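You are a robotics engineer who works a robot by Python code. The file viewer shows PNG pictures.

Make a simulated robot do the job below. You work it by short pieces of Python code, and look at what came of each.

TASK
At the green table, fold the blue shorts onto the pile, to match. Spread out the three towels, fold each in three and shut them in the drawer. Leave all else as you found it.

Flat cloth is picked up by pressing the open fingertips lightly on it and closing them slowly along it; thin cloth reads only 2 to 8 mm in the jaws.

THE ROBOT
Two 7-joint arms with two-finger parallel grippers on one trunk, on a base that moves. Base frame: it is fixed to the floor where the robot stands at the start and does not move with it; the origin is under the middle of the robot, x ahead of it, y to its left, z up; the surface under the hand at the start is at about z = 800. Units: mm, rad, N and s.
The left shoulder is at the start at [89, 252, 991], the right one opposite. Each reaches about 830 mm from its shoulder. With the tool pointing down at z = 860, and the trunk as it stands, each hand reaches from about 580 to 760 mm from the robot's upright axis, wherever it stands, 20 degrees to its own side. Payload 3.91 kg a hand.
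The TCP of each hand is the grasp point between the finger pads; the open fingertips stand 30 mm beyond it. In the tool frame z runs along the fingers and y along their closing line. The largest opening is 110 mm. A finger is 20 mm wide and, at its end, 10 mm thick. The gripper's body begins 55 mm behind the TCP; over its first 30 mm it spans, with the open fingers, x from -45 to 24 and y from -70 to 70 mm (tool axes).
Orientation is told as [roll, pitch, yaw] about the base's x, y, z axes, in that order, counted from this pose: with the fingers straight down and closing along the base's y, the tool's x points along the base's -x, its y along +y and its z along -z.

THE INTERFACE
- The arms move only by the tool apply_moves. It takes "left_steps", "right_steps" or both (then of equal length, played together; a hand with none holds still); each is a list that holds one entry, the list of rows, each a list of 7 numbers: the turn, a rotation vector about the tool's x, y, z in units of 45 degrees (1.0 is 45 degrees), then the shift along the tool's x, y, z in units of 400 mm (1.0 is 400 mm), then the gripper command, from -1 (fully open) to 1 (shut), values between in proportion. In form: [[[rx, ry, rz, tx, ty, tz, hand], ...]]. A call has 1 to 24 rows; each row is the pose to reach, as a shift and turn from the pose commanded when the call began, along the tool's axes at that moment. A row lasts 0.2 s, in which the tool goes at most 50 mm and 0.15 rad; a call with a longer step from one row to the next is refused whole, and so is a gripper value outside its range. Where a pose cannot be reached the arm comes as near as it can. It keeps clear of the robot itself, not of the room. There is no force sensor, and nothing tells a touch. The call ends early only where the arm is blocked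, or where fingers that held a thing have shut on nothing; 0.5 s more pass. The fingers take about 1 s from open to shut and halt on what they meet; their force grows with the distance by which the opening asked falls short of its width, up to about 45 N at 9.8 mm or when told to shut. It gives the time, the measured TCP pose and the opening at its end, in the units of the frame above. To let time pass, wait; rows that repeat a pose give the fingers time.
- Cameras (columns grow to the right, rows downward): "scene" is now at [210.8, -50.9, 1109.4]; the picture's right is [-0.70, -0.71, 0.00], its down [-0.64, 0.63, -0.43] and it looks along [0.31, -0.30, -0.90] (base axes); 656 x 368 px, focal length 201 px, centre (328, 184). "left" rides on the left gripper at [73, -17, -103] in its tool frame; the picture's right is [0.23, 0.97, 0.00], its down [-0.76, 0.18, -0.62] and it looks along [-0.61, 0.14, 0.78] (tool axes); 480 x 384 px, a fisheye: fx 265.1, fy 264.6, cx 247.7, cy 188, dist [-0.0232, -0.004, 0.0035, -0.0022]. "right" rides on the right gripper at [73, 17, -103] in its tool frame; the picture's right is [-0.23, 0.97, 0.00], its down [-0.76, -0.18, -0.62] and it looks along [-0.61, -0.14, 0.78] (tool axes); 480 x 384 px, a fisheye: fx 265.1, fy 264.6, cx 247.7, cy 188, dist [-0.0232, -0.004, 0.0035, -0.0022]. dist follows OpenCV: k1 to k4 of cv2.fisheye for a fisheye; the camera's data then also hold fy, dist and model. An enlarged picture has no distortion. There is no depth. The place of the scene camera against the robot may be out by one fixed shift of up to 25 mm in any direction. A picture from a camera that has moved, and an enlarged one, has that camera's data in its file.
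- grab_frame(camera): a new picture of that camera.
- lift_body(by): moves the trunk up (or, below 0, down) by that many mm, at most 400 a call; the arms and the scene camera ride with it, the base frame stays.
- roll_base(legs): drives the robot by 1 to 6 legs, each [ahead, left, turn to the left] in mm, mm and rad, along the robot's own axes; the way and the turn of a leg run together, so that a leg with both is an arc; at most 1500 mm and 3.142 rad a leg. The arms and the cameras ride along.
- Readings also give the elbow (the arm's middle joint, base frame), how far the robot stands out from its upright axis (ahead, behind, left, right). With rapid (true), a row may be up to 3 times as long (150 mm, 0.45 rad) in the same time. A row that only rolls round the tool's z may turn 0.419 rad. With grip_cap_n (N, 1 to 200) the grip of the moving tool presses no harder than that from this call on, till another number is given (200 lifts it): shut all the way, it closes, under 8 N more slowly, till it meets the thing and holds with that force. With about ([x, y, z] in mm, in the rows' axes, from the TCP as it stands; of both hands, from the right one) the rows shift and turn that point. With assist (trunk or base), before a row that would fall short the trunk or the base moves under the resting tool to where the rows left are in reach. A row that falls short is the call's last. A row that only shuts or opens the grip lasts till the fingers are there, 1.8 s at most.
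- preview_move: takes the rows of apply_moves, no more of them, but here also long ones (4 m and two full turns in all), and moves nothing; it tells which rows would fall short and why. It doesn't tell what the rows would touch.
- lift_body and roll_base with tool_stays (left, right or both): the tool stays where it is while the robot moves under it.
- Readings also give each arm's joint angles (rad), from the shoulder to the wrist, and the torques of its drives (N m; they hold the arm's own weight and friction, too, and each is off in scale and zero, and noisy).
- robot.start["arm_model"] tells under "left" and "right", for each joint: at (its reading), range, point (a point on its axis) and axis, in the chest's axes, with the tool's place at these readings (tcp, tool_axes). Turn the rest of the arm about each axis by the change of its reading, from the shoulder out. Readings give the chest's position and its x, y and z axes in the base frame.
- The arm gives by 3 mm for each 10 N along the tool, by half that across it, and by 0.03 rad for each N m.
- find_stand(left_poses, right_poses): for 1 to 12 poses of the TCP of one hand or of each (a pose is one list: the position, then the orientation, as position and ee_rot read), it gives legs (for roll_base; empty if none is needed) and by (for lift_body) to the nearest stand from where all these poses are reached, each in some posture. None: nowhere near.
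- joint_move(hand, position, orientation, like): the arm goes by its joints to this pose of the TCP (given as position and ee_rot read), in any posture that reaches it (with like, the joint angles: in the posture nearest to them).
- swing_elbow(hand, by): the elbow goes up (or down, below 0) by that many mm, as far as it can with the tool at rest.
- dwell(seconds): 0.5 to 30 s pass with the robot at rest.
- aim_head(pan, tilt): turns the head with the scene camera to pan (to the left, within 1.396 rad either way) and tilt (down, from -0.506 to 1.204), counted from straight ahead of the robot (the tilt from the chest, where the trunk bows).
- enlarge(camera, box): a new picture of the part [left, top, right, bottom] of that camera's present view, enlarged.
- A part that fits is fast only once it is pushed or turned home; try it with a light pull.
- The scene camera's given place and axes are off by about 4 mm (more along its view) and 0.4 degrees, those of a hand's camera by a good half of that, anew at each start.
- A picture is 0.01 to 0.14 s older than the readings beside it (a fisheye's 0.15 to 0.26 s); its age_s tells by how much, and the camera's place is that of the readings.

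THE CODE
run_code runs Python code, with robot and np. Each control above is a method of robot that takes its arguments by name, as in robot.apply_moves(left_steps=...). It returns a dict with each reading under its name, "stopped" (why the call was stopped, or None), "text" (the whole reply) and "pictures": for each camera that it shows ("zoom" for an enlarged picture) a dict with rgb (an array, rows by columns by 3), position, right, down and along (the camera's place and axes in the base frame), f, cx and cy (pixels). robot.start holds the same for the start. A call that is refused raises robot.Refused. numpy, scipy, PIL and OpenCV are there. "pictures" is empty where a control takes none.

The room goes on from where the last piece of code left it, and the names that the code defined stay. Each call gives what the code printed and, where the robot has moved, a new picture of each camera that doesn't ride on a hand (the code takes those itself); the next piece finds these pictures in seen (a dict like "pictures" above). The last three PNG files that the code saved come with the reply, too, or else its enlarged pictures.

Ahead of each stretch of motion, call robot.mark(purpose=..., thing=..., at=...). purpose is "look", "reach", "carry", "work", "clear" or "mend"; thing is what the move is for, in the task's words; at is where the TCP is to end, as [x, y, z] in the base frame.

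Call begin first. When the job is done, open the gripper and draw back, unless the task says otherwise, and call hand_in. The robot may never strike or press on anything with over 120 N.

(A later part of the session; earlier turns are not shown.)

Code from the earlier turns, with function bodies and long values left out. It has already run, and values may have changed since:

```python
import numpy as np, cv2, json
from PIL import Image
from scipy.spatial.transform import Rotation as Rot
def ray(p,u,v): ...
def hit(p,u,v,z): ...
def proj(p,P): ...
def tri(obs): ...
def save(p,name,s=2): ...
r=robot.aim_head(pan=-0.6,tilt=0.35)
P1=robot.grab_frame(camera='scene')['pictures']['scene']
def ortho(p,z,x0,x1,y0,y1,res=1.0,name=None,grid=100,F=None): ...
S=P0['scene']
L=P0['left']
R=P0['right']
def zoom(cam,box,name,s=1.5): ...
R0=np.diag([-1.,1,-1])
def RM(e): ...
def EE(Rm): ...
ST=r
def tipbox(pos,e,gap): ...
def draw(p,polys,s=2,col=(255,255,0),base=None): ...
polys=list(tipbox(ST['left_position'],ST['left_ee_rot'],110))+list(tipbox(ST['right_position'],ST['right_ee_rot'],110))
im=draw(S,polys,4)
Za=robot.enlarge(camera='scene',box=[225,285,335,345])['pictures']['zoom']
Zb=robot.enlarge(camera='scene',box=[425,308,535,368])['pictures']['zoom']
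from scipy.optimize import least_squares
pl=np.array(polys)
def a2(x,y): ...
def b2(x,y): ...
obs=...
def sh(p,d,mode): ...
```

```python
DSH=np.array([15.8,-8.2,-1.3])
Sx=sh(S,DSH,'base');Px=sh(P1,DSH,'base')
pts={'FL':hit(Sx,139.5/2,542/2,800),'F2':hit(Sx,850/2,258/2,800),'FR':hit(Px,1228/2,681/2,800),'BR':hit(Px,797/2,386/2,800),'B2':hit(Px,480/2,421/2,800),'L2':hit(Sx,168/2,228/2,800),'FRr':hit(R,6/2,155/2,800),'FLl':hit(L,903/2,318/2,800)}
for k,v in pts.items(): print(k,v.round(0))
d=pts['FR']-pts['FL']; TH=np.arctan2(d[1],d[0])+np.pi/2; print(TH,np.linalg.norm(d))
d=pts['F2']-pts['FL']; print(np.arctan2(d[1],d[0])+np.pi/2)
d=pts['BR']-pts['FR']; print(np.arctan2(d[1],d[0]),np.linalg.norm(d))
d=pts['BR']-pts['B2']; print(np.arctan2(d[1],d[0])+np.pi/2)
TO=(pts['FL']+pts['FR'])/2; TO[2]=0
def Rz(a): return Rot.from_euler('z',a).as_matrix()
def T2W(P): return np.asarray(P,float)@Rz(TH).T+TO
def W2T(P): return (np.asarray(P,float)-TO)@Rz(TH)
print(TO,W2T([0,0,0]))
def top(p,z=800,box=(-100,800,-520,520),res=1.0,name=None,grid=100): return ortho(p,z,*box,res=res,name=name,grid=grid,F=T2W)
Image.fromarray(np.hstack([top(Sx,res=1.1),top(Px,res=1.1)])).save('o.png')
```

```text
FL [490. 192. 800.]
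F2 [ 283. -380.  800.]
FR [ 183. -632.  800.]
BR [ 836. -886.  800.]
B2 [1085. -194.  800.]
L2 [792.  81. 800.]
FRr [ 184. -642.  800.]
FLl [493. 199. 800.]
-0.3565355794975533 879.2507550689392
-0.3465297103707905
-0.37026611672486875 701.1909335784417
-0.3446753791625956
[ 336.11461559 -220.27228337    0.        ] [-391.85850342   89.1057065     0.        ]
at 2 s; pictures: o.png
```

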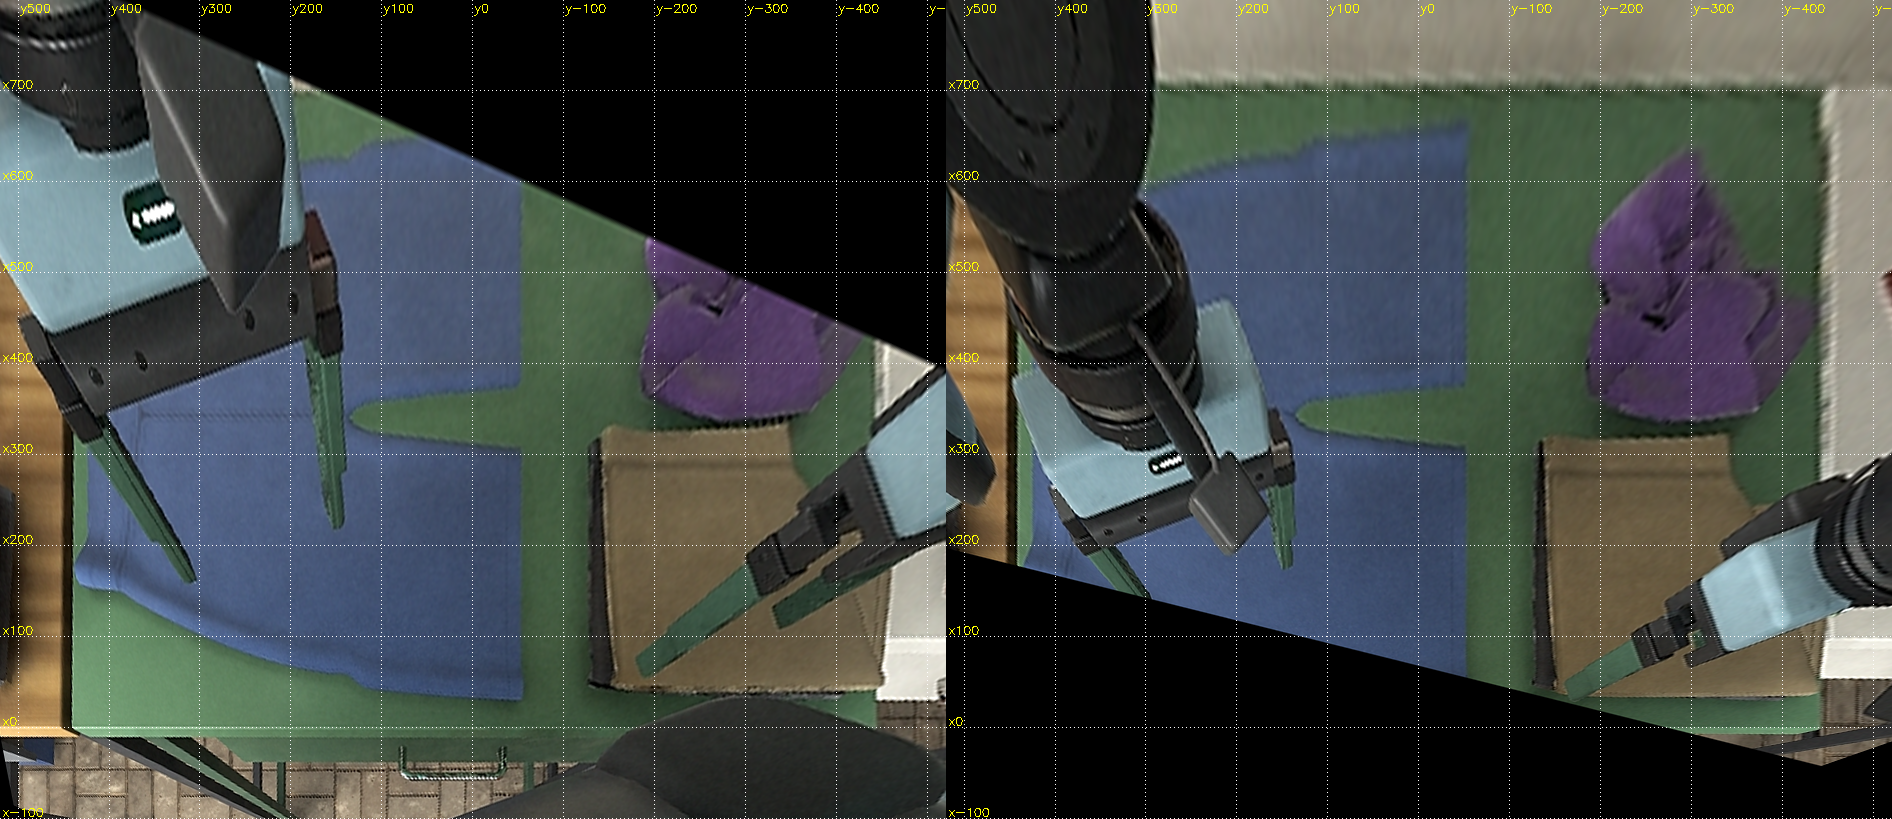

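```python
AM=robot.start['arm_model']
def rod(a,t):
    K=np.array([[0,-a[2],a[1]],[a[2],0,-a[0]],[-a[1],a[0],0]]); return np.eye(3)+np.sin(t)*K+(1-np.cos(t))*K@K
AMn={h:dict(at=np.array(m['at']),rg=np.array(m['range']),pt=np.array(m['point']),ax=np.array(m['axis'])/np.linalg.norm(m['axis'],axis=1)[:,None],tcp=np.array(m['tcp']),ta=np.array(m['tool_axes']).T) for h,m in AM.items()}
def fk(h,q,full=False):
    m=AMn[h]; Rm=np.eye(3); t=np.zeros(3); ax=[];pt=[]
    for i in range(7):
        ax.append(Rm@m['ax'][i]); pt.append(Rm@m['pt'][i]+t)
        Ri=rod(m['ax'][i],q[i]-m['at'][i]); t=Rm@(m['pt'][i]-Ri@m['pt'][i])+t; Rm=Rm@Ri
    p=Rm@m['tcp']+t; Rt=Rm@m['ta']
    return (p,Rt,np.array(ax),np.array(pt)) if full else (p,Rt)
def chest(st): return np.array(st['chest position']),np.array(st['chest axes']).T
C0=chest(ST)
for h in('left','right'):
    p,Rt=fk(h,ST[h+'_joint angles']); print(C0[0]+C0[1]@p,EE(C0[1]@Rt))
def ik(h,p,Rm,q0,C,it=60,marg=0.03):
    pc=C[1].T@(np.asarray(p)-C[0]); Rc=C[1].T@Rm; q=np.array(q0,float); rg=AMn[h]['rg']
    for k in range(it):
        pp,Rt,ax,pt=fk(h,q,True)
        e=np.r_[(pc-pp)/300,Rot.from_matrix(Rc@Rt.T).as_rotvec()]
        if np.linalg.norm(e)<1e-3: break
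        J=np.vstack([np.cross(ax,pp-pt).T/300,ax.T]); w=np.ones(7)
        for j in range(3):
            Jw=J*w; dq=Jw.T@np.linalg.solve(Jw@Jw.T+0.003*np.eye(6),e)
            bad=((q+dq<rg[:,0]+marg)&(dq<0))|((q+dq>rg[:,1]-marg)&(dq>0))
            if not (bad&(w>0)).any(): break
            w[bad]=0
        n=np.abs(dq).max(); q=np.clip(q+dq*min(1,0.3/max(n,1e-9)),rg[:,0]+marg,rg[:,1]-marg)
    return q,np.linalg.norm(e[:3])*300,np.linalg.norm(e[3:])
qL=np.array([1.2,0.5,-0.7,1.6,1.0,-1.5,0.5]); 
print(np.array(ST['left_joint angles']),np.array(ST['right_joint angles']))
rng=np.random.default_rng(0)
def ikany(h,p,Rm,C,n=8):
    rg=AMn[h]['rg']
    for i in range(n):
        q0=np.array(ST[h+'_joint angles']) if i==0 else rng.uniform(rg[:,0],rg[:,1])
        q,a,b=ik(h,p,Rm,q0,C,40)
        if a<2 and b<0.02: return q
    return None
for pitch in(0.5,0,-0.3,-0.6,-0.9,-1.2):
    z=800-(RM([0,pitch,0])@[0,0,30])[2]
    print(pitch,[x for x in range(300,1000,40) if ikany('left',[x,200,z],RM([0,pitch,0]),C0,5) is not None])
```

```text
[494.24511791 -68.2402694  921.22225674] [ 0.00773614  0.00311023 -0.00435983]
[ 307.00276929 -390.18141618  908.27208269] [0.00182201 0.00838088 0.00664446]
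[ 2.416  0.007 -1.475  1.384  1.766 -1.712  1.396] [-0.707  1.494  1.784  2.429  1.913 -1.874  0.826]
0.5 [340, 380, 420, 460, 500, 540, 580, 620]
0 [420, 460, 500, 540, 580, 620, 660, 700]
-0.3 [460, 500, 540, 580, 620, 660, 700, 740, 780]
-0.6 [500, 540, 580, 620, 660, 700, 740, 780, 820]
-0.9 [540, 580, 620, 660, 700, 740, 780, 820, 860]
-1.2 [580, 620, 660, 700, 740, 780, 820, 860]
at 2 s; pictures: none, as the robot has not moved
```

```python
for x,pitch in[(450,0),(600,0),(750,0),(850,0),(850,-0.5),(950,-0.5),(950,-0.9)]:
    r=robot.find_stand(left_poses=[[x,200,830,0,pitch,0]],right_poses=[[x,-200,830,0,pitch,0]])
    print(x,pitch,r['text'])
r=robot.find_stand(left_poses=[[350,200,830,0,0,0],[900,200,830,0,-0.5,0]],right_poses=[[350,-200,830,0,0,0],[900,-200,830,0,-0.5,0]]);print(r)
```

```text
450 0 legs: []
by: 0.0
600 0 legs: []
by: 0.0
750 0 legs: [[150.0, 0.0, 0.0]]
by: 0.0
850 0 legs: [[225.0, 0.0, 0.0]]
by: 0.0
850 -0.5 legs: [[150.0, 0.0, 0.0]]
by: -100.0
950 -0.5 legs: [[225.0, 0.0, 0.0]]
by: 0.0
950 -0.9 legs: [[225.0, 0.0, 0.0]]
by: 0.0
{'stopped': None, 'text': 'legs: None\nby: None', 'legs': None, 'by': None, 'pictures': {}}
at 2 s; pictures: scene
```

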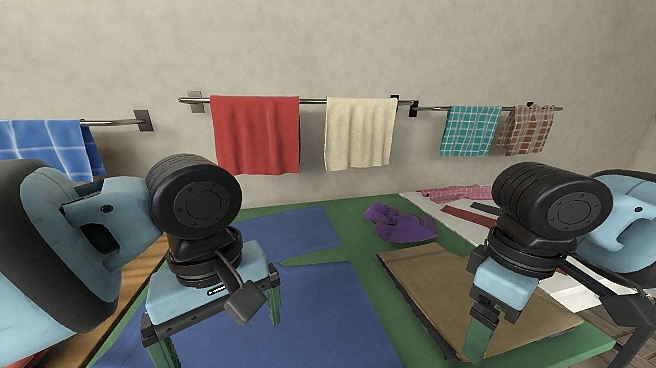

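```python
def ori(yaw,lean=0,side=0,head=0):
    # yaw: about vertical; lean>0: fingers point forward (away from robot); side>0: fingers point to the left
    return Rz(head)@Rot.from_euler('y',-lean).as_matrix()@Rot.from_euler('x',side).as_matrix()@Rz(yaw)@R0
print(ori(0,0.5)[:,2],ori(0,0,0.5)[:,2])
for nm,C in[('now',C0),('up264 guess',(np.array([0,0,1267.]),np.eye(3))),('up130 guess',(np.array([30,0,1133.]),Rot.from_euler('y',0.3).as_matrix()))]:
  print(nm)
  for z in(800,1050):
    for lean in(-0.4,0,0.5,0.9):
        Rm=ori(-np.pi/2,lean)
        xs=[x for x in range(220,1000,40) if ikany('left',np.array([x,200,z])-Rm[:,2]*30,Rm,C,4) is not None]
        print(z,lean,xs)
```

```text
[ 0.47942554  0.         -0.87758256] [ 0.          0.47942554 -0.87758256]
now
800 -0.4 [300, 340, 380, 420, 460, 500, 540, 580, 620]
800 0 [420, 460, 500, 540, 580, 620, 660, 700]
800 0.5 [540, 580, 620, 660, 700, 740, 780, 820]
800 0.9 [580, 620, 660, 700, 740, 780, 820, 860, 900]
1050 -0.4 [260, 300, 380]
1050 0 [220, 260, 340, 380, 460, 500, 540, 580, 620, 660]
1050 0.5 [380, 420, 460, 500, 540, 580, 620, 660, 700, 740, 780]
1050 0.9 [460, 500, 540, 580, 620, 660, 700, 740, 780, 820, 860]
up264 guess
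800 -0.4 [220, 260, 300, 340, 380, 420, 460, 500]
800 0 [260, 300, 340, 380, 420, 460, 500, 540, 580]
800 0.5 [220, 340, 380, 420, 460, 500, 540, 580, 620, 660, 700]
800 0.9 [220, 260, 300, 340, 380, 420, 460, 500, 540, 580, 620, 660, 700, 740]
1050 -0.4 [260, 300, 340, 380, 420, 460, 500, 540]
1050 0 [380, 420, 460, 500, 540, 580, 620, 660]
1050 0.5 [460, 500, 540, 580, 620, 660, 700, 740]
1050 0.9 [460, 540, 580, 620, 660, 700, 740, 780, 820]
up130 guess
800 -0.4 [260, 300, 340, 380, 420, 460, 500, 540, 580]
800 0 [380, 420, 460, 500, 540, 580, 620, 660]
800 0.5 [380, 460, 500, 540, 580, 620, 660, 700, 740, 780]
800 0.9 [500, 540, 580, 620, 660, 700, 740, 780, 820]
1050 -0.4 [300, 340, 380, 420, 460, 500, 540, 580]
1050 0 [300, 340, 380, 420, 460, 500, 540, 580, 620, 660]
1050 0.5 [460, 500, 540, 580, 620, 660, 700, 740, 780]
1050 0.9 [540, 580, 620, 660, 700, 740, 780, 820, 860]
at 2 s; pictures: none, as the robot has not moved
```

```python
from scipy.interpolate import PchipInterpolator
from scipy.spatial.transform import Slerp, RotationSpline
print('dark thing',W2T(hit(R,12,22,0)),W2T(hit(R,30,5,0)),'leg',W2T(hit(R,362/2,58/2,0)),'legL',W2T(hit(Sx,522/2,535/2,0)))
HS=('left','right')
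CMD={}
def upd(r):
    global ST
    if 'left_position' in r: ST=r
    return r
def base(): return np.array(ST['robot x, y, heading'])
def sync(hs=HS):
    for h in hs:
        g=CMD[h][2] if h in CMD else 110.
        CMD[h]=[np.array(ST[h+'_position']),RM(ST[h+'_ee_rot']),g]
sync()
for h in HS: CMD[h][1]=R0.copy()
def show():
    b=base(); print('t',ST['time'],'base T',W2T([b[0],b[1],0])[:2].round(0),round(b[2]-TH,3),'stopped',ST.get('stopped'))
    for h in HS:
        p=np.array(ST[h+'_position']); Rm=RM(ST[h+'_ee_rot'])
        print(' ',h,'tip T',W2T(p+30*Rm[:,2]).round(1),'err',((p-CMD[h][0])@Rz(TH)).round(1),'rot err',round(Rot.from_matrix(Rm@CMD[h][1].T).magnitude(),3),'gap',ST[h+'_finger_gap'],'elbow',W2T(ST[h+'_elbow']).round(0),'q',np.round(ST[h+'_joint angles'],2))
def goto(u,v,hd=0,**kw):
    b=base(); tgt=T2W([u,v,0]); th=TH+hd-b[2]
    d=(Rz(-b[2])@(tgt-np.array([b[0],b[1],0])))[:2]
    if abs(th)>1e-3:
        V=np.array([[np.sin(th),-(1-np.cos(th))],[1-np.cos(th),np.sin(th)]])/th; d=np.linalg.solve(V,d)
    t0=ST['time']; r=upd(robot.roll_base(legs=[[float(d[0]),float(d[1]),float(th)]],**kw)); b2_=base()
    for h in HS:
        if kw.get('tool_stays') in(h,'both'): CMD[h][0]=np.array(ST[h+'_position']); continue
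        CMD[h][1]=Rz(b2_[2]-b[2])@CMD[h][1]; CMD[h][0]=np.array(ST[h+'_position'])
    print('leg',d.round(0),round(th,3),'took',round(ST['time']-t0,2),r['stopped']); return r
def lift(by,**kw):
    r=upd(robot.lift_body(by=float(by),**kw))
    for h in HS: CMD[h][0]=np.array(ST[h+'_position'])
    print('chest',ST['chest position'],ST['chest axes'][0],r['stopped']); return r
def fix(p):
    q=dict(p); q['position']=np.array(p['position'])+Rz(base()[2])@DSH; return q
def snap(cam='scene'):
    p=robot.grab_frame(camera=cam)['pictures'][cam]
    return fix(p) if cam=='scene' else p
def zoom(cam,box,name=None,s=1.5):
    z=robot.enlarge(camera=cam,box=[int(b) for b in box])['pictures']['zoom']
    if name: save(z,name,s)
    return fix(z) if cam=='scene' else z
robot.mark(purpose='reach',thing='blue shorts',at=T2W([50,-20,900]).tolist())
r=goto(-420,150)
r=lift(80)
r=upd(robot.aim_head(pan=0,tilt=0.85))
show(); print(r['text'])
P2=snap(); save(P2,'scene.png'); top(P2,name='o.png')
```

```text
dark thing [ -109.4181721  -1337.09737243     0.        ] [ -165.15863949 -1192.29780845     0.        ] leg [  38.15419846 -420.07931149    0.        ] legL [ 32.64649218 400.93521771   0.        ]
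leg [-16.  68.] -0.355 took 1.8 None
chest [52.1, 48.7, 1076.2] [0.7988, -0.2835, -0.5307] None
t 6.8 base T [-417.  152.] 0.017 stopped None
  left tip T [ 75.1  91.7 971.5] err [ 0.  -0.1  0.2] rot err 0.012 gap 110.0 elbow [ -16.  357. 1068.] q [ 2.1  -0.08 -1.12  1.32  1.42 -2.01  1.35]
  right tip T [-106.5 -233.6  958. ] err [0.1 0.  0. ] rot err 0.006 gap 110.0 elbow [-317. -433. 1072.] q [-0.44  1.54  1.45  2.39  1.9  -1.89  0.83]
time: 6.8
left_position: [438.5, -160.8, 1001.5]
left_ee_rot: [0.007, 0.003, -0.347]
left_finger_gap: 110.0
left_joint angles: [2.096, -0.079, -1.119, 1.323, 1.419, -2.009, 1.354]
left_joint torques: [19.9, 1.24, 5.87, 1.95, -0.02, -0.13, 0.07]
left_elbow: [445.9, 119.9, 1068.0]
right_position: [154.9, -402.0, 988.0]
right_ee_rot: [0.0, 0.004, -0.333]
right_finger_gap: 110.0
right_joint angles: [-0.435, 1.536, 1.449, 2.388, 1.904, -1.894, 0.831]
right_joint torques: [5.63, 6.42, 6.74, -2.3, 0.0, -0.12, -0.01]
right_elbow: [-111.9, -515.1, 1072.0]
trunk travel left (down, up): [-329.0, 186.0]
robot x, y, heading: [-1.4, 67.3, -0.34]
stands out: [540.0, 310.0, 310.0, 650.0]
chest position: [52.1, 48.8, 1076.2]
chest axes: [[0.7988, -0.2836, -0.5306], [0.3345, 0.9424, 0.0], [0.5001, -0.1775, 0.8476]]
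head pan, tilt: [0.0, 0.85]
at 7 s; pictures: scene, scene.png, o.png
```

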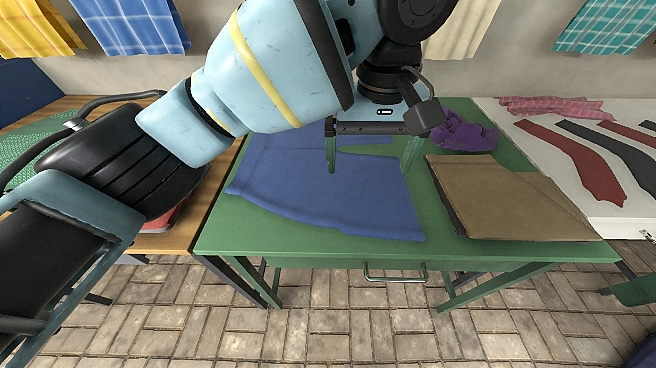

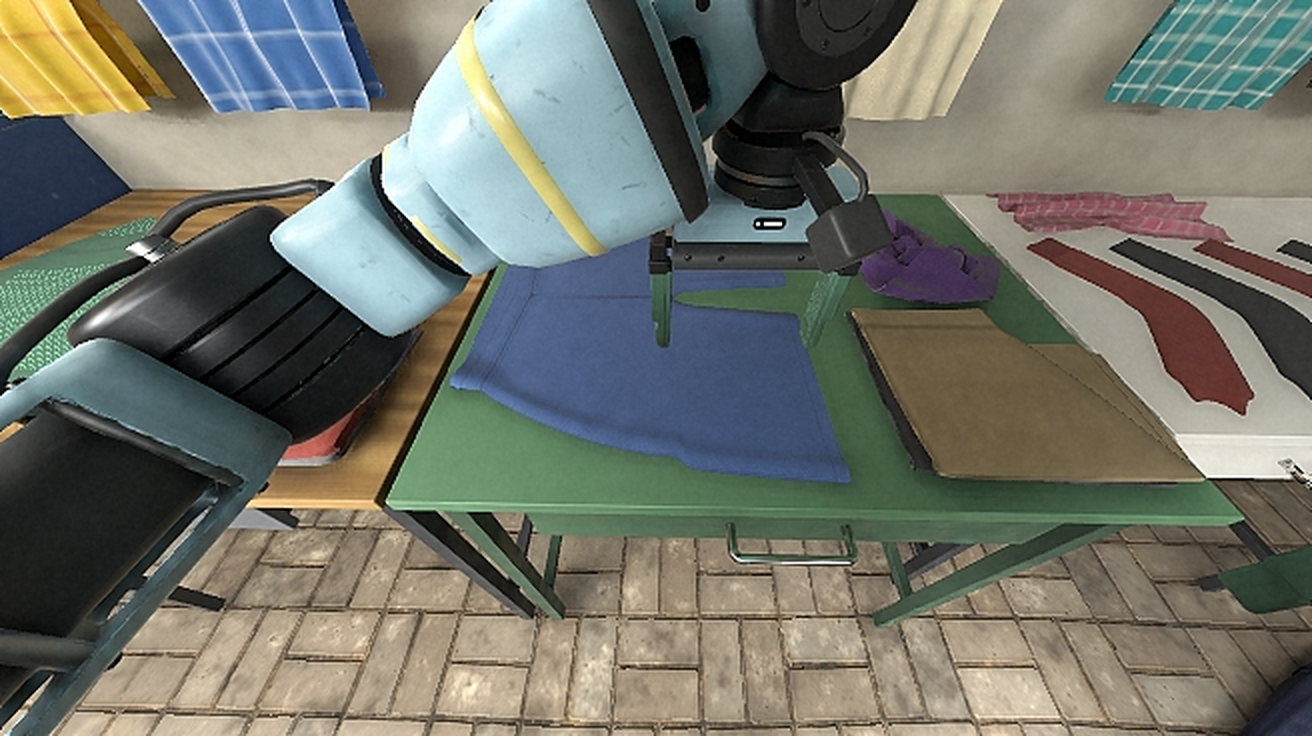

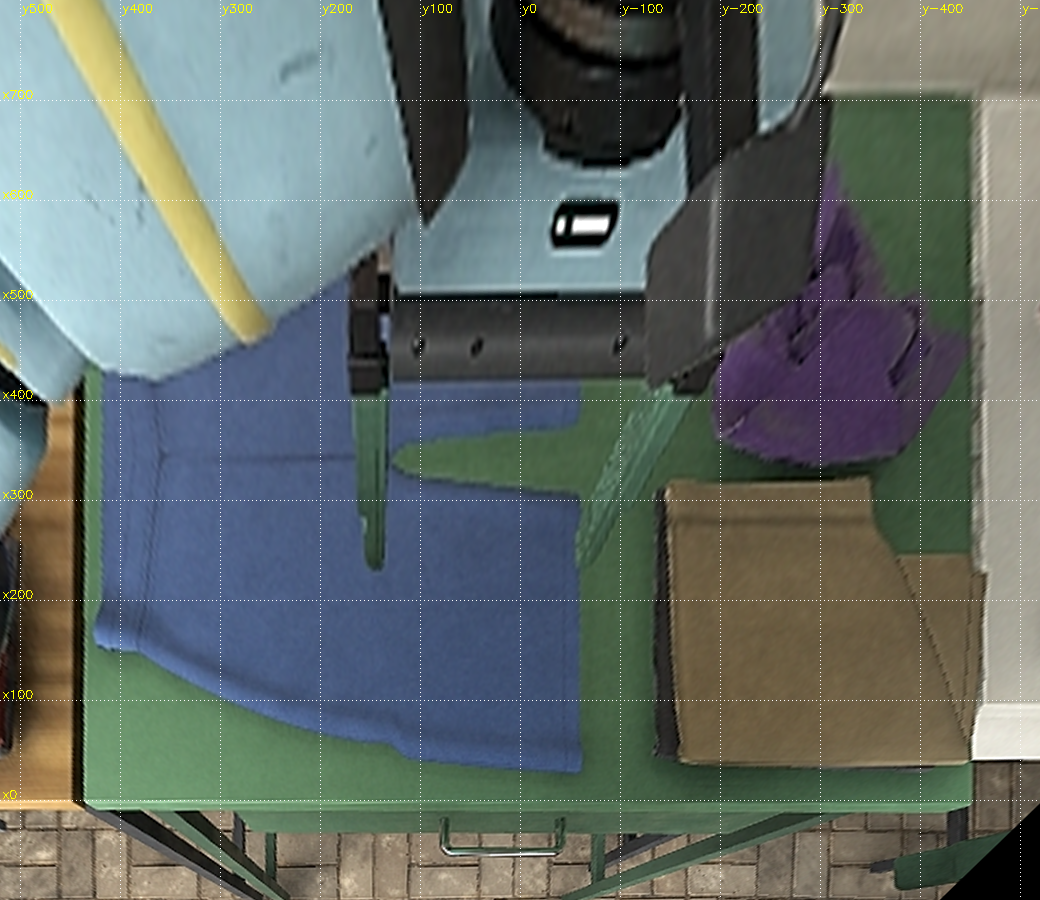

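```python
def fix(p):
    q=dict(p); q['position']=np.array(p['position'])+DSH; return q
P2=snap()
def tips(): return list(tipbox(ST['left_position'],ST['left_ee_rot'],ST['left_finger_gap']))+list(tipbox(ST['right_position'],ST['right_ee_rot'],ST['right_finger_gap']))
Zc=zoom('scene',[315,130,425,190]); Image.fromarray(draw(Zc,tips(),1.5)).save('a.png')
Zd=zoom('scene',[205,130,445,265],'b.png',2)
Ze=zoom('scene',[410,135,620,255])
Image.fromarray(np.hstack([top(Zd,803,(-20,400,-100,460),0.7,grid=50),top(Ze,820,(-20,400,-480,-80),0.7,grid=50)])).save('c.png')
```

```text
at 7 s; pictures: a.png, b.png, c.png
```

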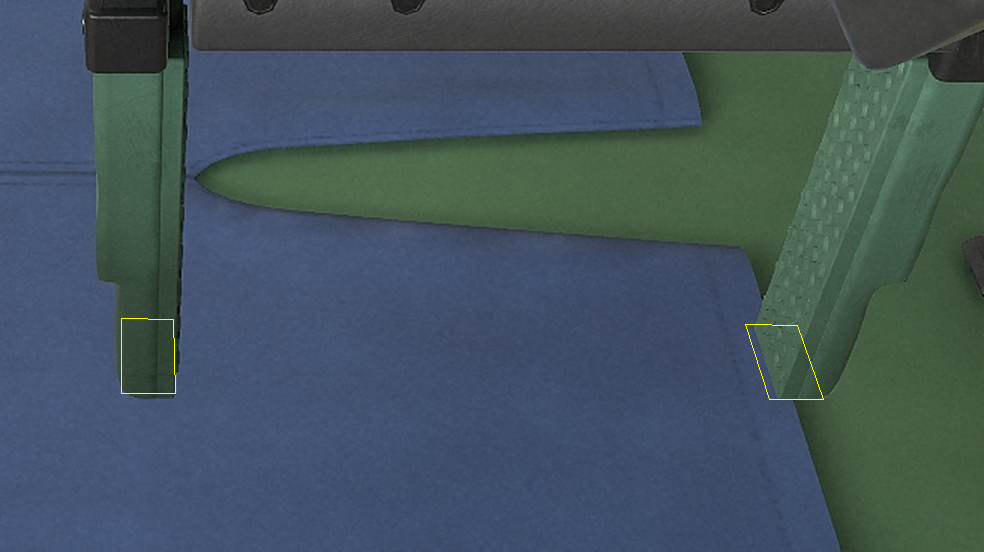

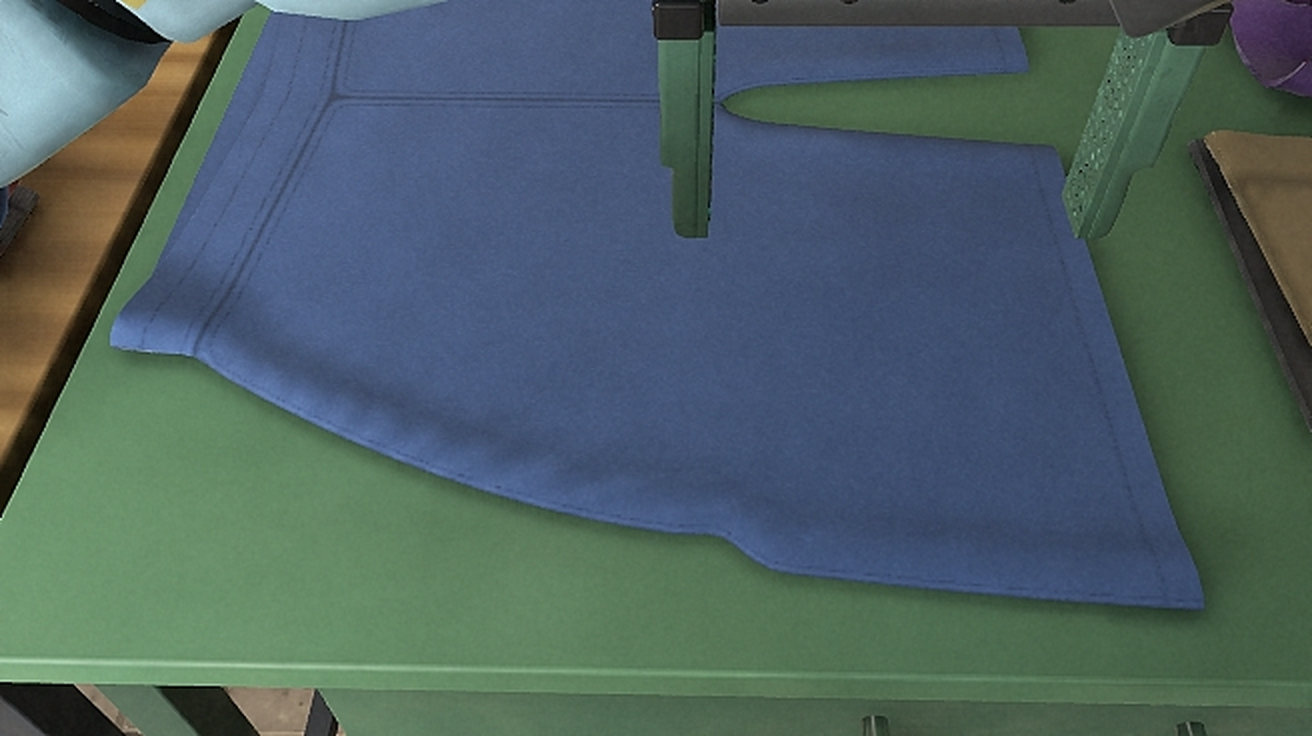

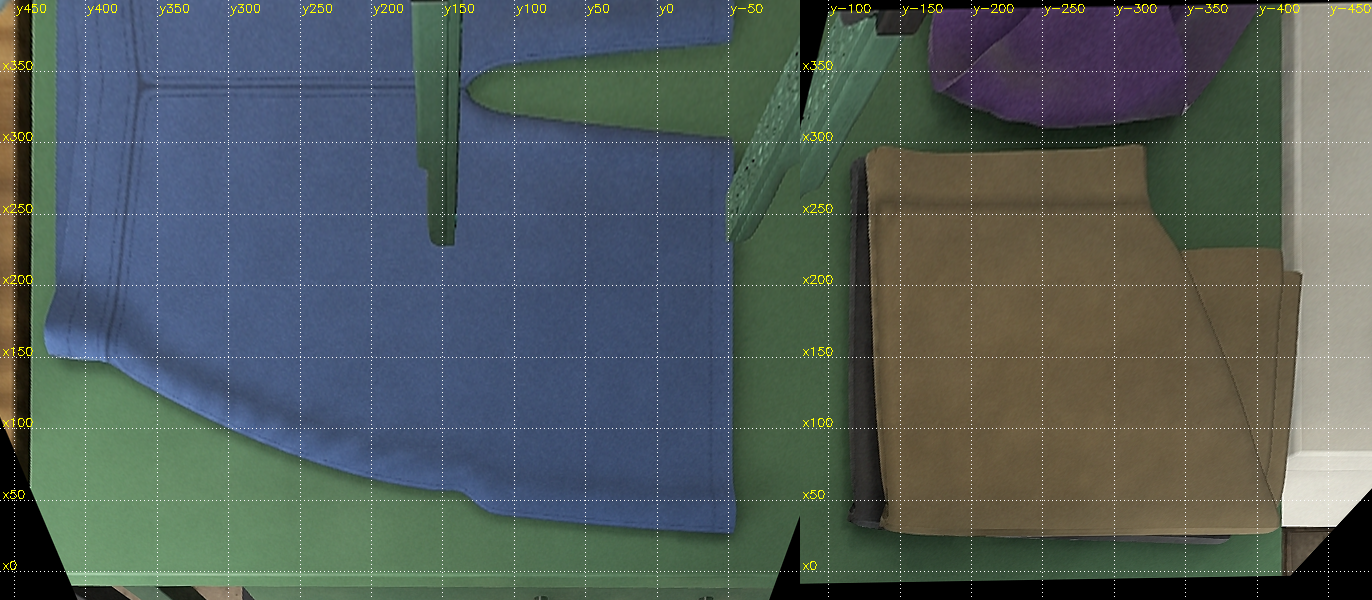

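```python
from scipy.interpolate import CubicSpline
PI=np.pi
def K(u,v,z,Rt,g): # fingertip point in the table frame
    Rw=Rz(TH)@Rt; return [T2W([u,v,z])-30*Rw[:,2],Rw,float(g)]
def tipT(h): return W2T(CMD[h][0]+30*CMD[h][1][:,2])
def RT(h): return Rz(-TH)@CMD[h][1]
def plan(keys,vmax=42,wmax=0.13,gmax=20,ease=True,start=None):
    start=start or CMD
    hs=list(keys); n=len(keys[hs[0]]); seq={h:[start[h]]+keys[h] for h in hs}
    dt=[max(max(np.linalg.norm(seq[h][i+1][0]-seq[h][i][0])/vmax,Rot.from_matrix(seq[h][i+1][1]@seq[h][i][1].T).magnitude()/wmax,abs(seq[h][i+1][2]-seq[h][i][2])/gmax) for h in hs) for i in range(n)]
    t=np.r_[0,np.cumsum(np.maximum(dt,0.05))]; tt=np.linspace(0,t[-1],400); dense={}
    for h in hs:
        P=np.array([W2T(k[0]+30*k[1][:,2]) for k in seq[h]])
        Rs=Slerp(t,Rot.from_matrix([k[1] for k in seq[h]]))
        dense[h]=(PchipInterpolator(t,P),Rs,[k[2] for k in seq[h]])
    def ev(h,x):
        Rm=dense[h][1](x).as_matrix(); return T2W(dense[h][0](x))-30*Rm[...,:,2],Rm,np.interp(x,t,dense[h][2])
    c=np.zeros(399)
    for h in hs:
        p,Rm,g=ev(h,tt)
        c=np.maximum(c,np.maximum(np.maximum(np.linalg.norm(np.diff(p,axis=0),axis=1)/vmax,(Rot.from_matrix(Rm[1:])*Rot.from_matrix(Rm[:-1]).inv()).magnitude()/wmax),np.abs(np.diff(g))/gmax))
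    c=np.r_[0,np.cumsum(c+1e-9)]; tot=c[-1]
    if ease and tot>2:
        N=int(np.ceil(tot+1.3)); w=np.ones(N); w[0]=0.55; w[-1]=0.35
        if N>4: w[-2]=0.8
    else: N=max(1,int(np.ceil(tot-1e-6))); w=np.ones(N)
    x=np.clip(np.interp(np.cumsum(w)/w.sum()*tot,c,tt),0,t[-1])
    return {h:[list(ev(h,xx)) for xx in x] for h in hs}
def rows(h,poses,c0=None):
    p0,Rc,_=c0 or CMD[h]
    return [[list(map(float,np.r_[Rot.from_matrix(Rc.T@Rm).as_rotvec()/(PI/4),Rc.T@(p-p0)/400,np.clip(1-2*g/110,-1,1)])) for p,Rm,g in poses]]
def prev(pl):
    n=len(next(iter(pl.values()))); idx=np.unique(np.round(np.linspace(0,n-1,min(n,24))).astype(int))
    r=robot.preview_move(**{h+'_steps':rows(h,[pl[h][i] for i in idx]) for h in pl}); print(n,'rows:',r['text']); return r
def play(pl,quiet=False,**kw):
    n=len(next(iter(pl.values()))); k=int(np.ceil(n/24)); cuts=np.round(np.linspace(0,n,k+1)).astype(int)
    for a,b in zip(cuts[:-1],cuts[1:]):
        r=upd(robot.apply_moves(**{h+'_steps':rows(h,pl[h][a:b]) for h in pl},**kw))
        for h in pl: CMD[h]=[np.array(pl[h][b-1][0]),np.array(pl[h][b-1][1]),float(pl[h][b-1][2])]
        if r['stopped']: print('STOPPED',r['stopped']); print(r['text']); break
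    if not quiet: show()
    return r
def cat(*pls): return {h:sum([p[h] for p in pls],[]) for h in pls[0]}
def end(pl): return {h:pl[h][-1] for h in pl}
def mark(purpose,thing,u,v,z): robot.mark(purpose=purpose,thing=thing,at=[float(x) for x in T2W([u,v,z+30])])
YL=-PI/2;YR=PI/2
pl=plan({'left':[K(140,350,900,ori(YL*0.9),55),K(160,392,840,ori(YL),50)],'right':[K(25,-50,900,ori(YR*0.9),55),K(45,-25,840,ori(YR),50)]})
r=prev(pl); print([k for k in r])
```

```text
15 rows: every row is in reach
['stopped', 'text', 'every row is in reach', 'pictures']
at 7 s; pictures: scene
```

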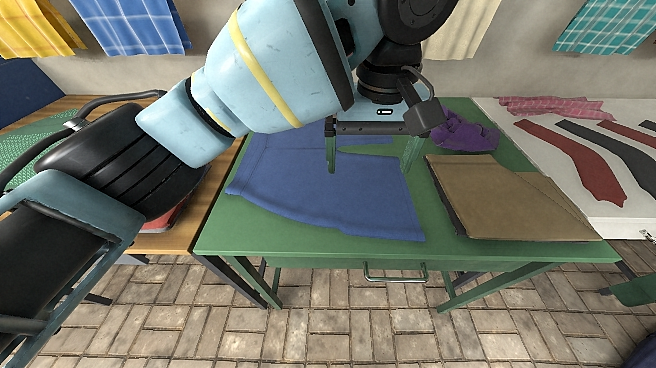

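```python
pl2=plan({'left':[K(160,392,801,ori(YL),50),K(100,392,900,ori(YL,-0.2),0),K(10,392,900,ori(YL,-0.3),0),K(150,392,990,ori(YL,0.1),0),K(330,392,830,ori(YL,0.5),0)],
 'right':[K(45,-25,801,ori(YR),50),K(0,-25,930,ori(YR,-0.2),0),K(-90,-25,960,ori(YR,-0.3),0),K(150,-25,1090,ori(YR,0.1),0),K(440,-25,830,ori(YR,0.8),0)]},start=end(pl))
prev(cat(pl,pl2))
mark('reach','blue shorts',45,-25,801)
play(pl)
P3=snap();L3=snap('left');R3=snap('right')
save(P3,'scene.png'); Image.fromarray(np.hstack([draw(L3,[]),draw(R3,[])])).save('h.png')
```

```text
40 rows: right hand would fall short: row 18, 19, 20, 21, 22, 23, 24 (row 18: joint 2 at its end (1 is at the shoulder); short by 60.0 mm and 0.122 rad; another posture of the arm reaches the last pose; with assist the robot looks for a place from which the rows are in reach)
t 10.5 base T [-417.  152.] 0.017 stopped None
  left tip T [162.2 391.8 842. ] err [ 2.4 -0.3  2. ] rot err 0.01 gap 49.8 elbow [ -70.  592. 1047.] q [ 2.06  0.67 -1.47  1.5   1.51 -1.63 -0.77]
  right tip T [ 43.  -23.9 839.2] err [-1.9  1.1 -0.8] rot err 0.005 gap 49.8 elbow [ -78. -303. 1105.] q [-0.83  2.38  1.33  2.02  1.65 -1.42 -0.31]
at 11 s; pictures: scene, scene.png, h.png
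```

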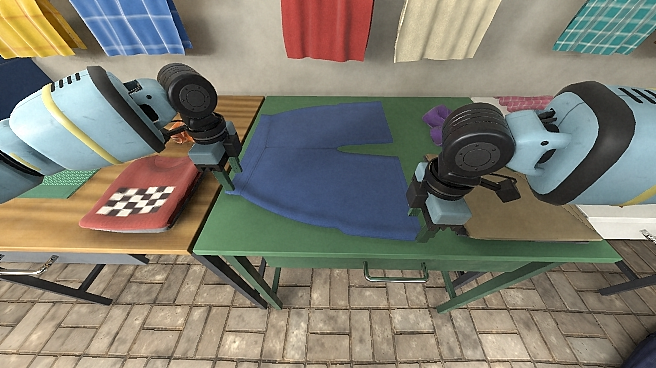

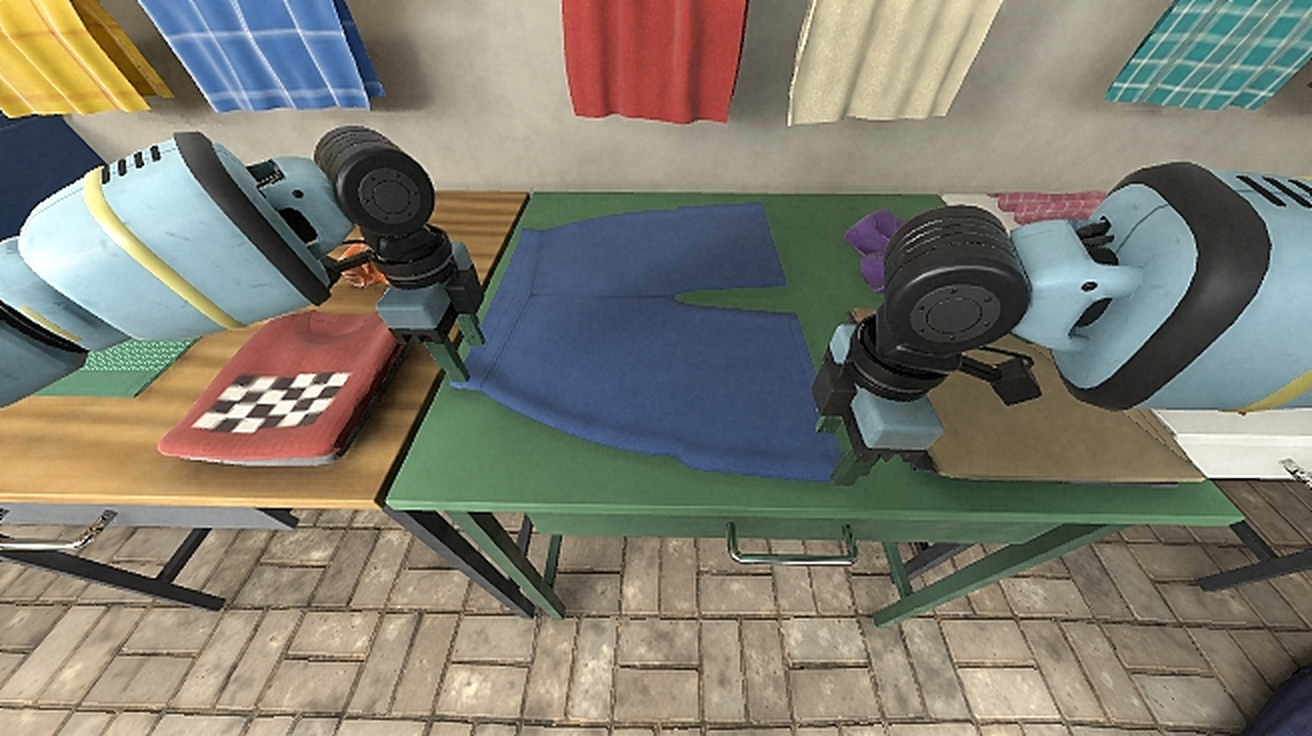

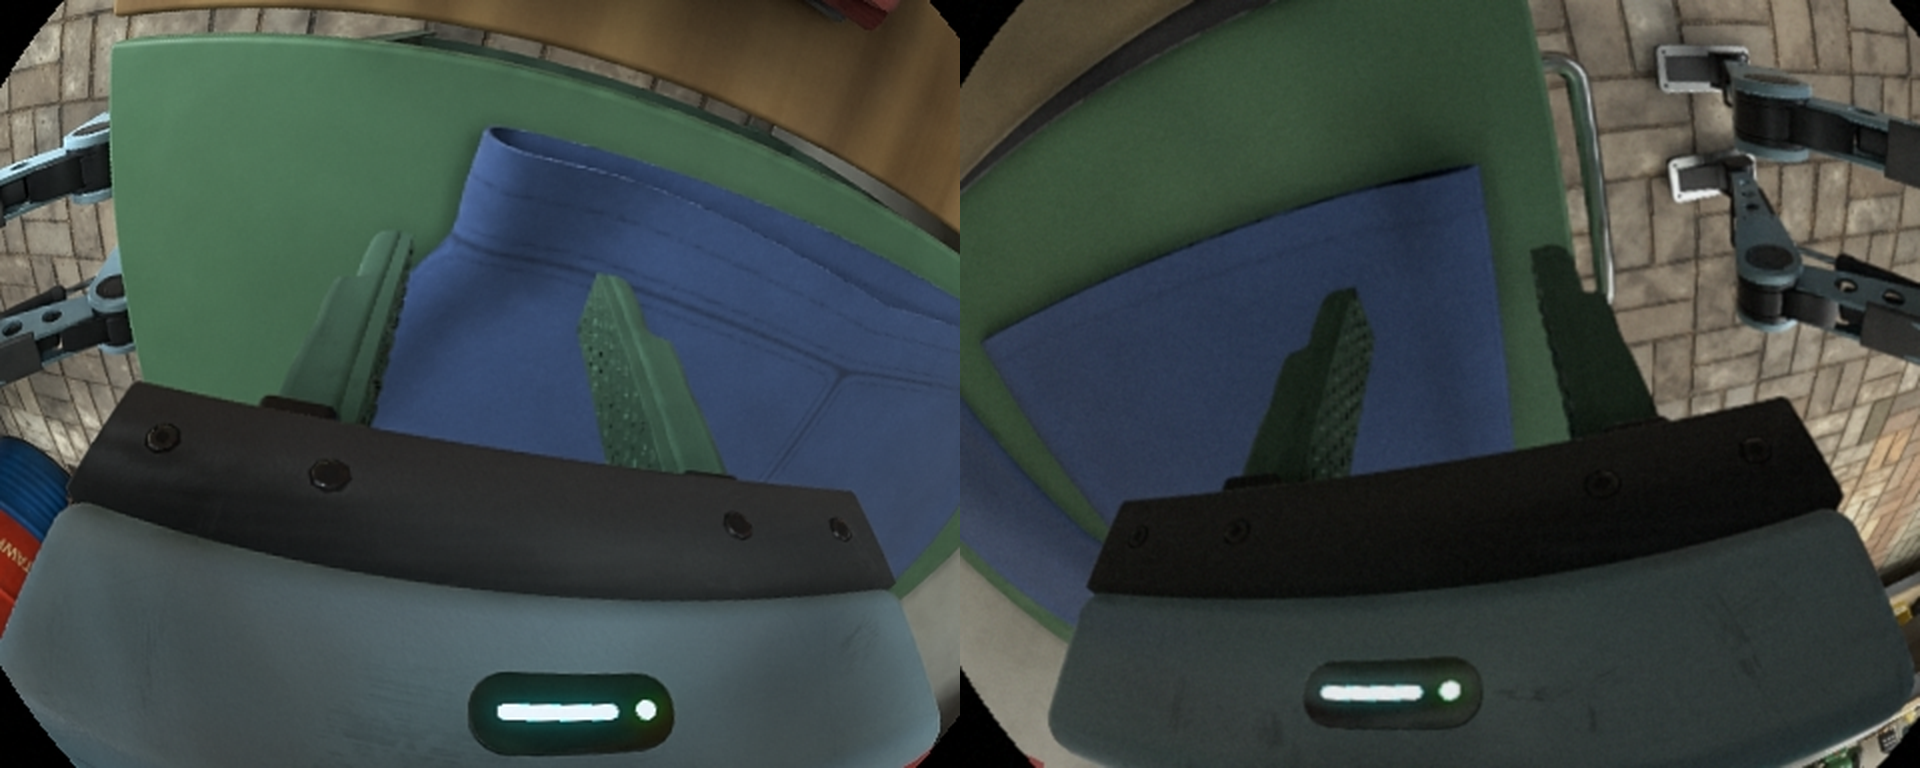

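```python
C=chest(ST); q=np.array(ST['right_joint angles']); q2=q.copy(); q2[0]+=PI; q2[1]=PI-q[1]; q2[2]-=PI
q2,a,b=ik('right',CMD['right'][0],CMD['right'][1],q2,C); print(q2.round(2),a,b)
def tipq(h,q,C=None):
    C=C or chest(ST); p,Rt,ax,pt=fk(h,q,True); return W2T(C[0]+C[1]@(p+30*Rt[:,2])),W2T(C[0]+C[1]@pt[3])
for s_ in np.linspace(0,1,11): print(np.round(tipq('right',q+(q2-q)*s_),0).ravel())
print('knee R',tri([(R3,(1772-960)/2,82/2),(L3,88/2,130/2)])[0].round(0),'knee L',tri([(R3,(1770-960)/2,258/2),(L3,108/2,285/2)]))
print(W2T(tri([(R3,(1770-960)/2,258/2),(L3,108/2,285/2)])[0]),W2T(hit(R3,(1670-960)/2,180/2,20)),W2T(hit(R3,(1657-960)/2,70/2,20)))
Zs=zoom('scene',[220,85,420,197])
Image.fromarray(np.hstack([top(P3,803,(-20,720,-100,460),0.8,grid=50),top(Zs,803,(-20,720,-100,460),0.8,grid=50)])).save('c.png')
```

```text
[ 2.31  0.76 -1.81  2.02  1.64 -1.41 -0.32] 0.01038382257279248 4.1522857036905365e-05
[  43.  -24.  839.  -78. -303. 1106.]
[  64. -141.  869. -133. -345. 1157.]
[  52. -239.  891. -199. -382. 1175.]
[  23. -301.  890. -259. -409. 1159.]
[-1.000e+00 -3.180e+02  8.640e+02 -2.970e+02 -4.260e+02  1.117e+03]
[  -6. -290.  830. -304. -431. 1064.]
[   6. -229.  806. -279. -424. 1017.]
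[  22. -153.  801. -229. -406.  992.]
[  33.  -81.  810. -168. -378.  998.]
[  37.  -35.  824. -113. -343. 1038.]
[  45.  -25.  840.  -79. -304. 1106.]
knee R [-311.  167. -125.] knee L (array([166.46072805,  13.41528311, 539.44499004]), [2.6, 2.6])
[-240.54855247  159.77707655  539.44499004] [-321.58038463  259.90620646   20.        ] [-317.49703721   37.37672224   20.        ]
at 11 s; pictures: c.png
```

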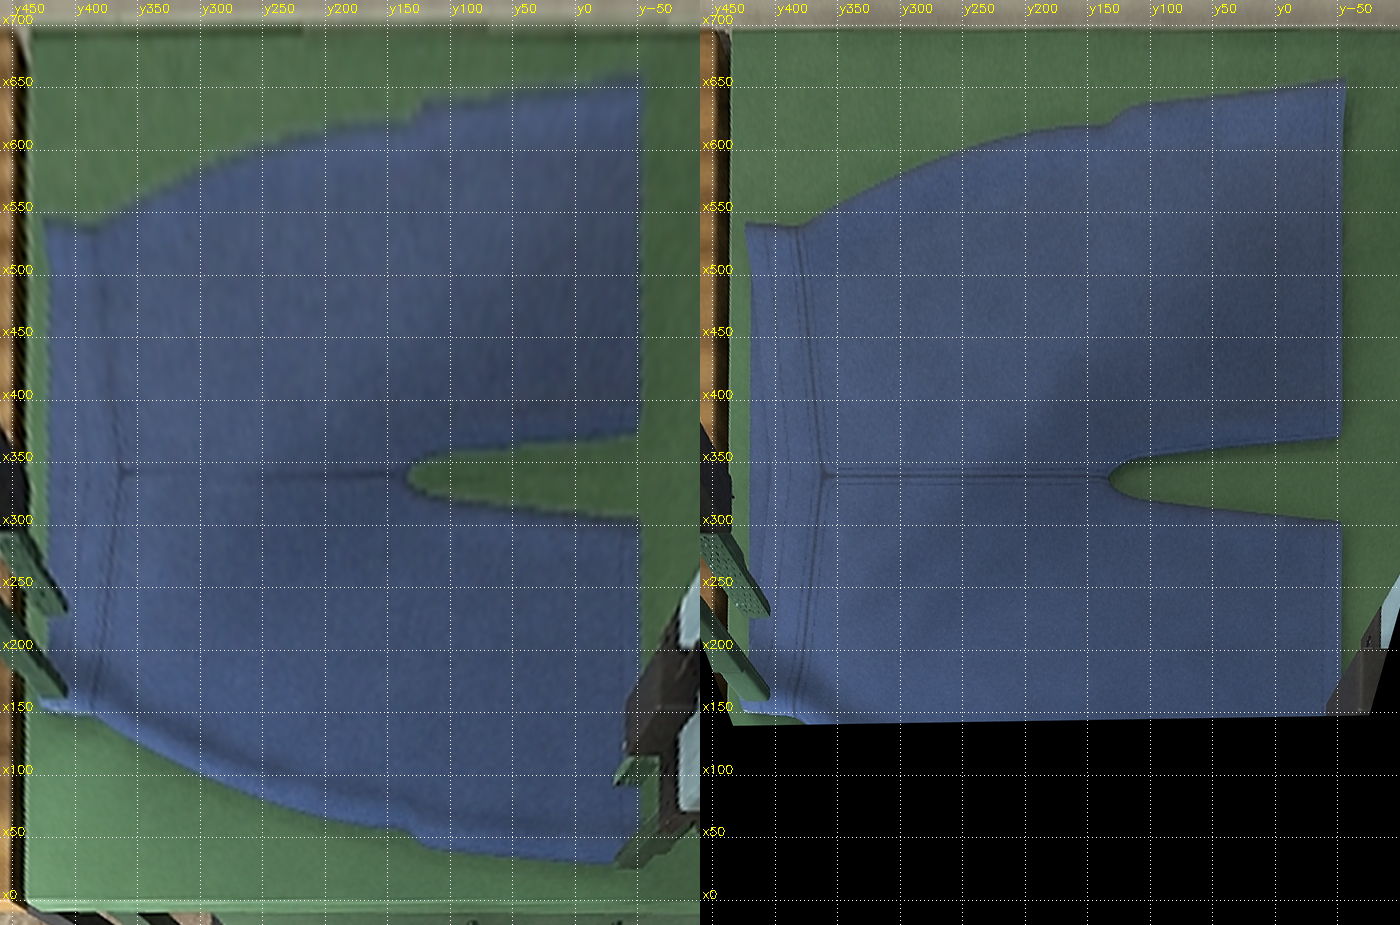

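```python
mark('reach','blue shorts',45,-25,801)
play(plan({'right':[K(40,-25,895,ori(YR),50)]}),quiet=True)
k=K(45,-25,893,ori(YR),50)
ql,a,b=ik('right',k[0],k[1],[2.1,0.9,-1.6,2.0,1.6,-1.5,-0.4],chest(ST)); print(ql.round(2))
try:
    r=upd(robot.joint_move(hand='right',position=k[0].tolist(),orientation=EE(k[1]).tolist(),like=ql.tolist())); CMD['right']=k
except robot.Refused as e: print('refused',e)
show()
```

```text
[ 2.23  0.78 -1.54  2.01  1.68 -1.63 -0.32]
t 19.2 base T [-417.  152.] 0.017 stopped None
  left tip T [162.2 391.9 842.1] err [ 2.4 -0.2  2.1] rot err 0.008 gap 49.8 elbow [ -70.  592. 1048.] q [ 2.06  0.67 -1.47  1.5   1.51 -1.63 -0.77]
  right tip T [ 44.7 -25.2 892.7] err [-0.1 -0.1 -0.3] rot err 0.007 gap 49.8 elbow [-106. -260. 1242.] q [-0.29  2.56  0.81  2.01  2.04 -1.1  -0.48]
at 19 s; pictures: scene
```

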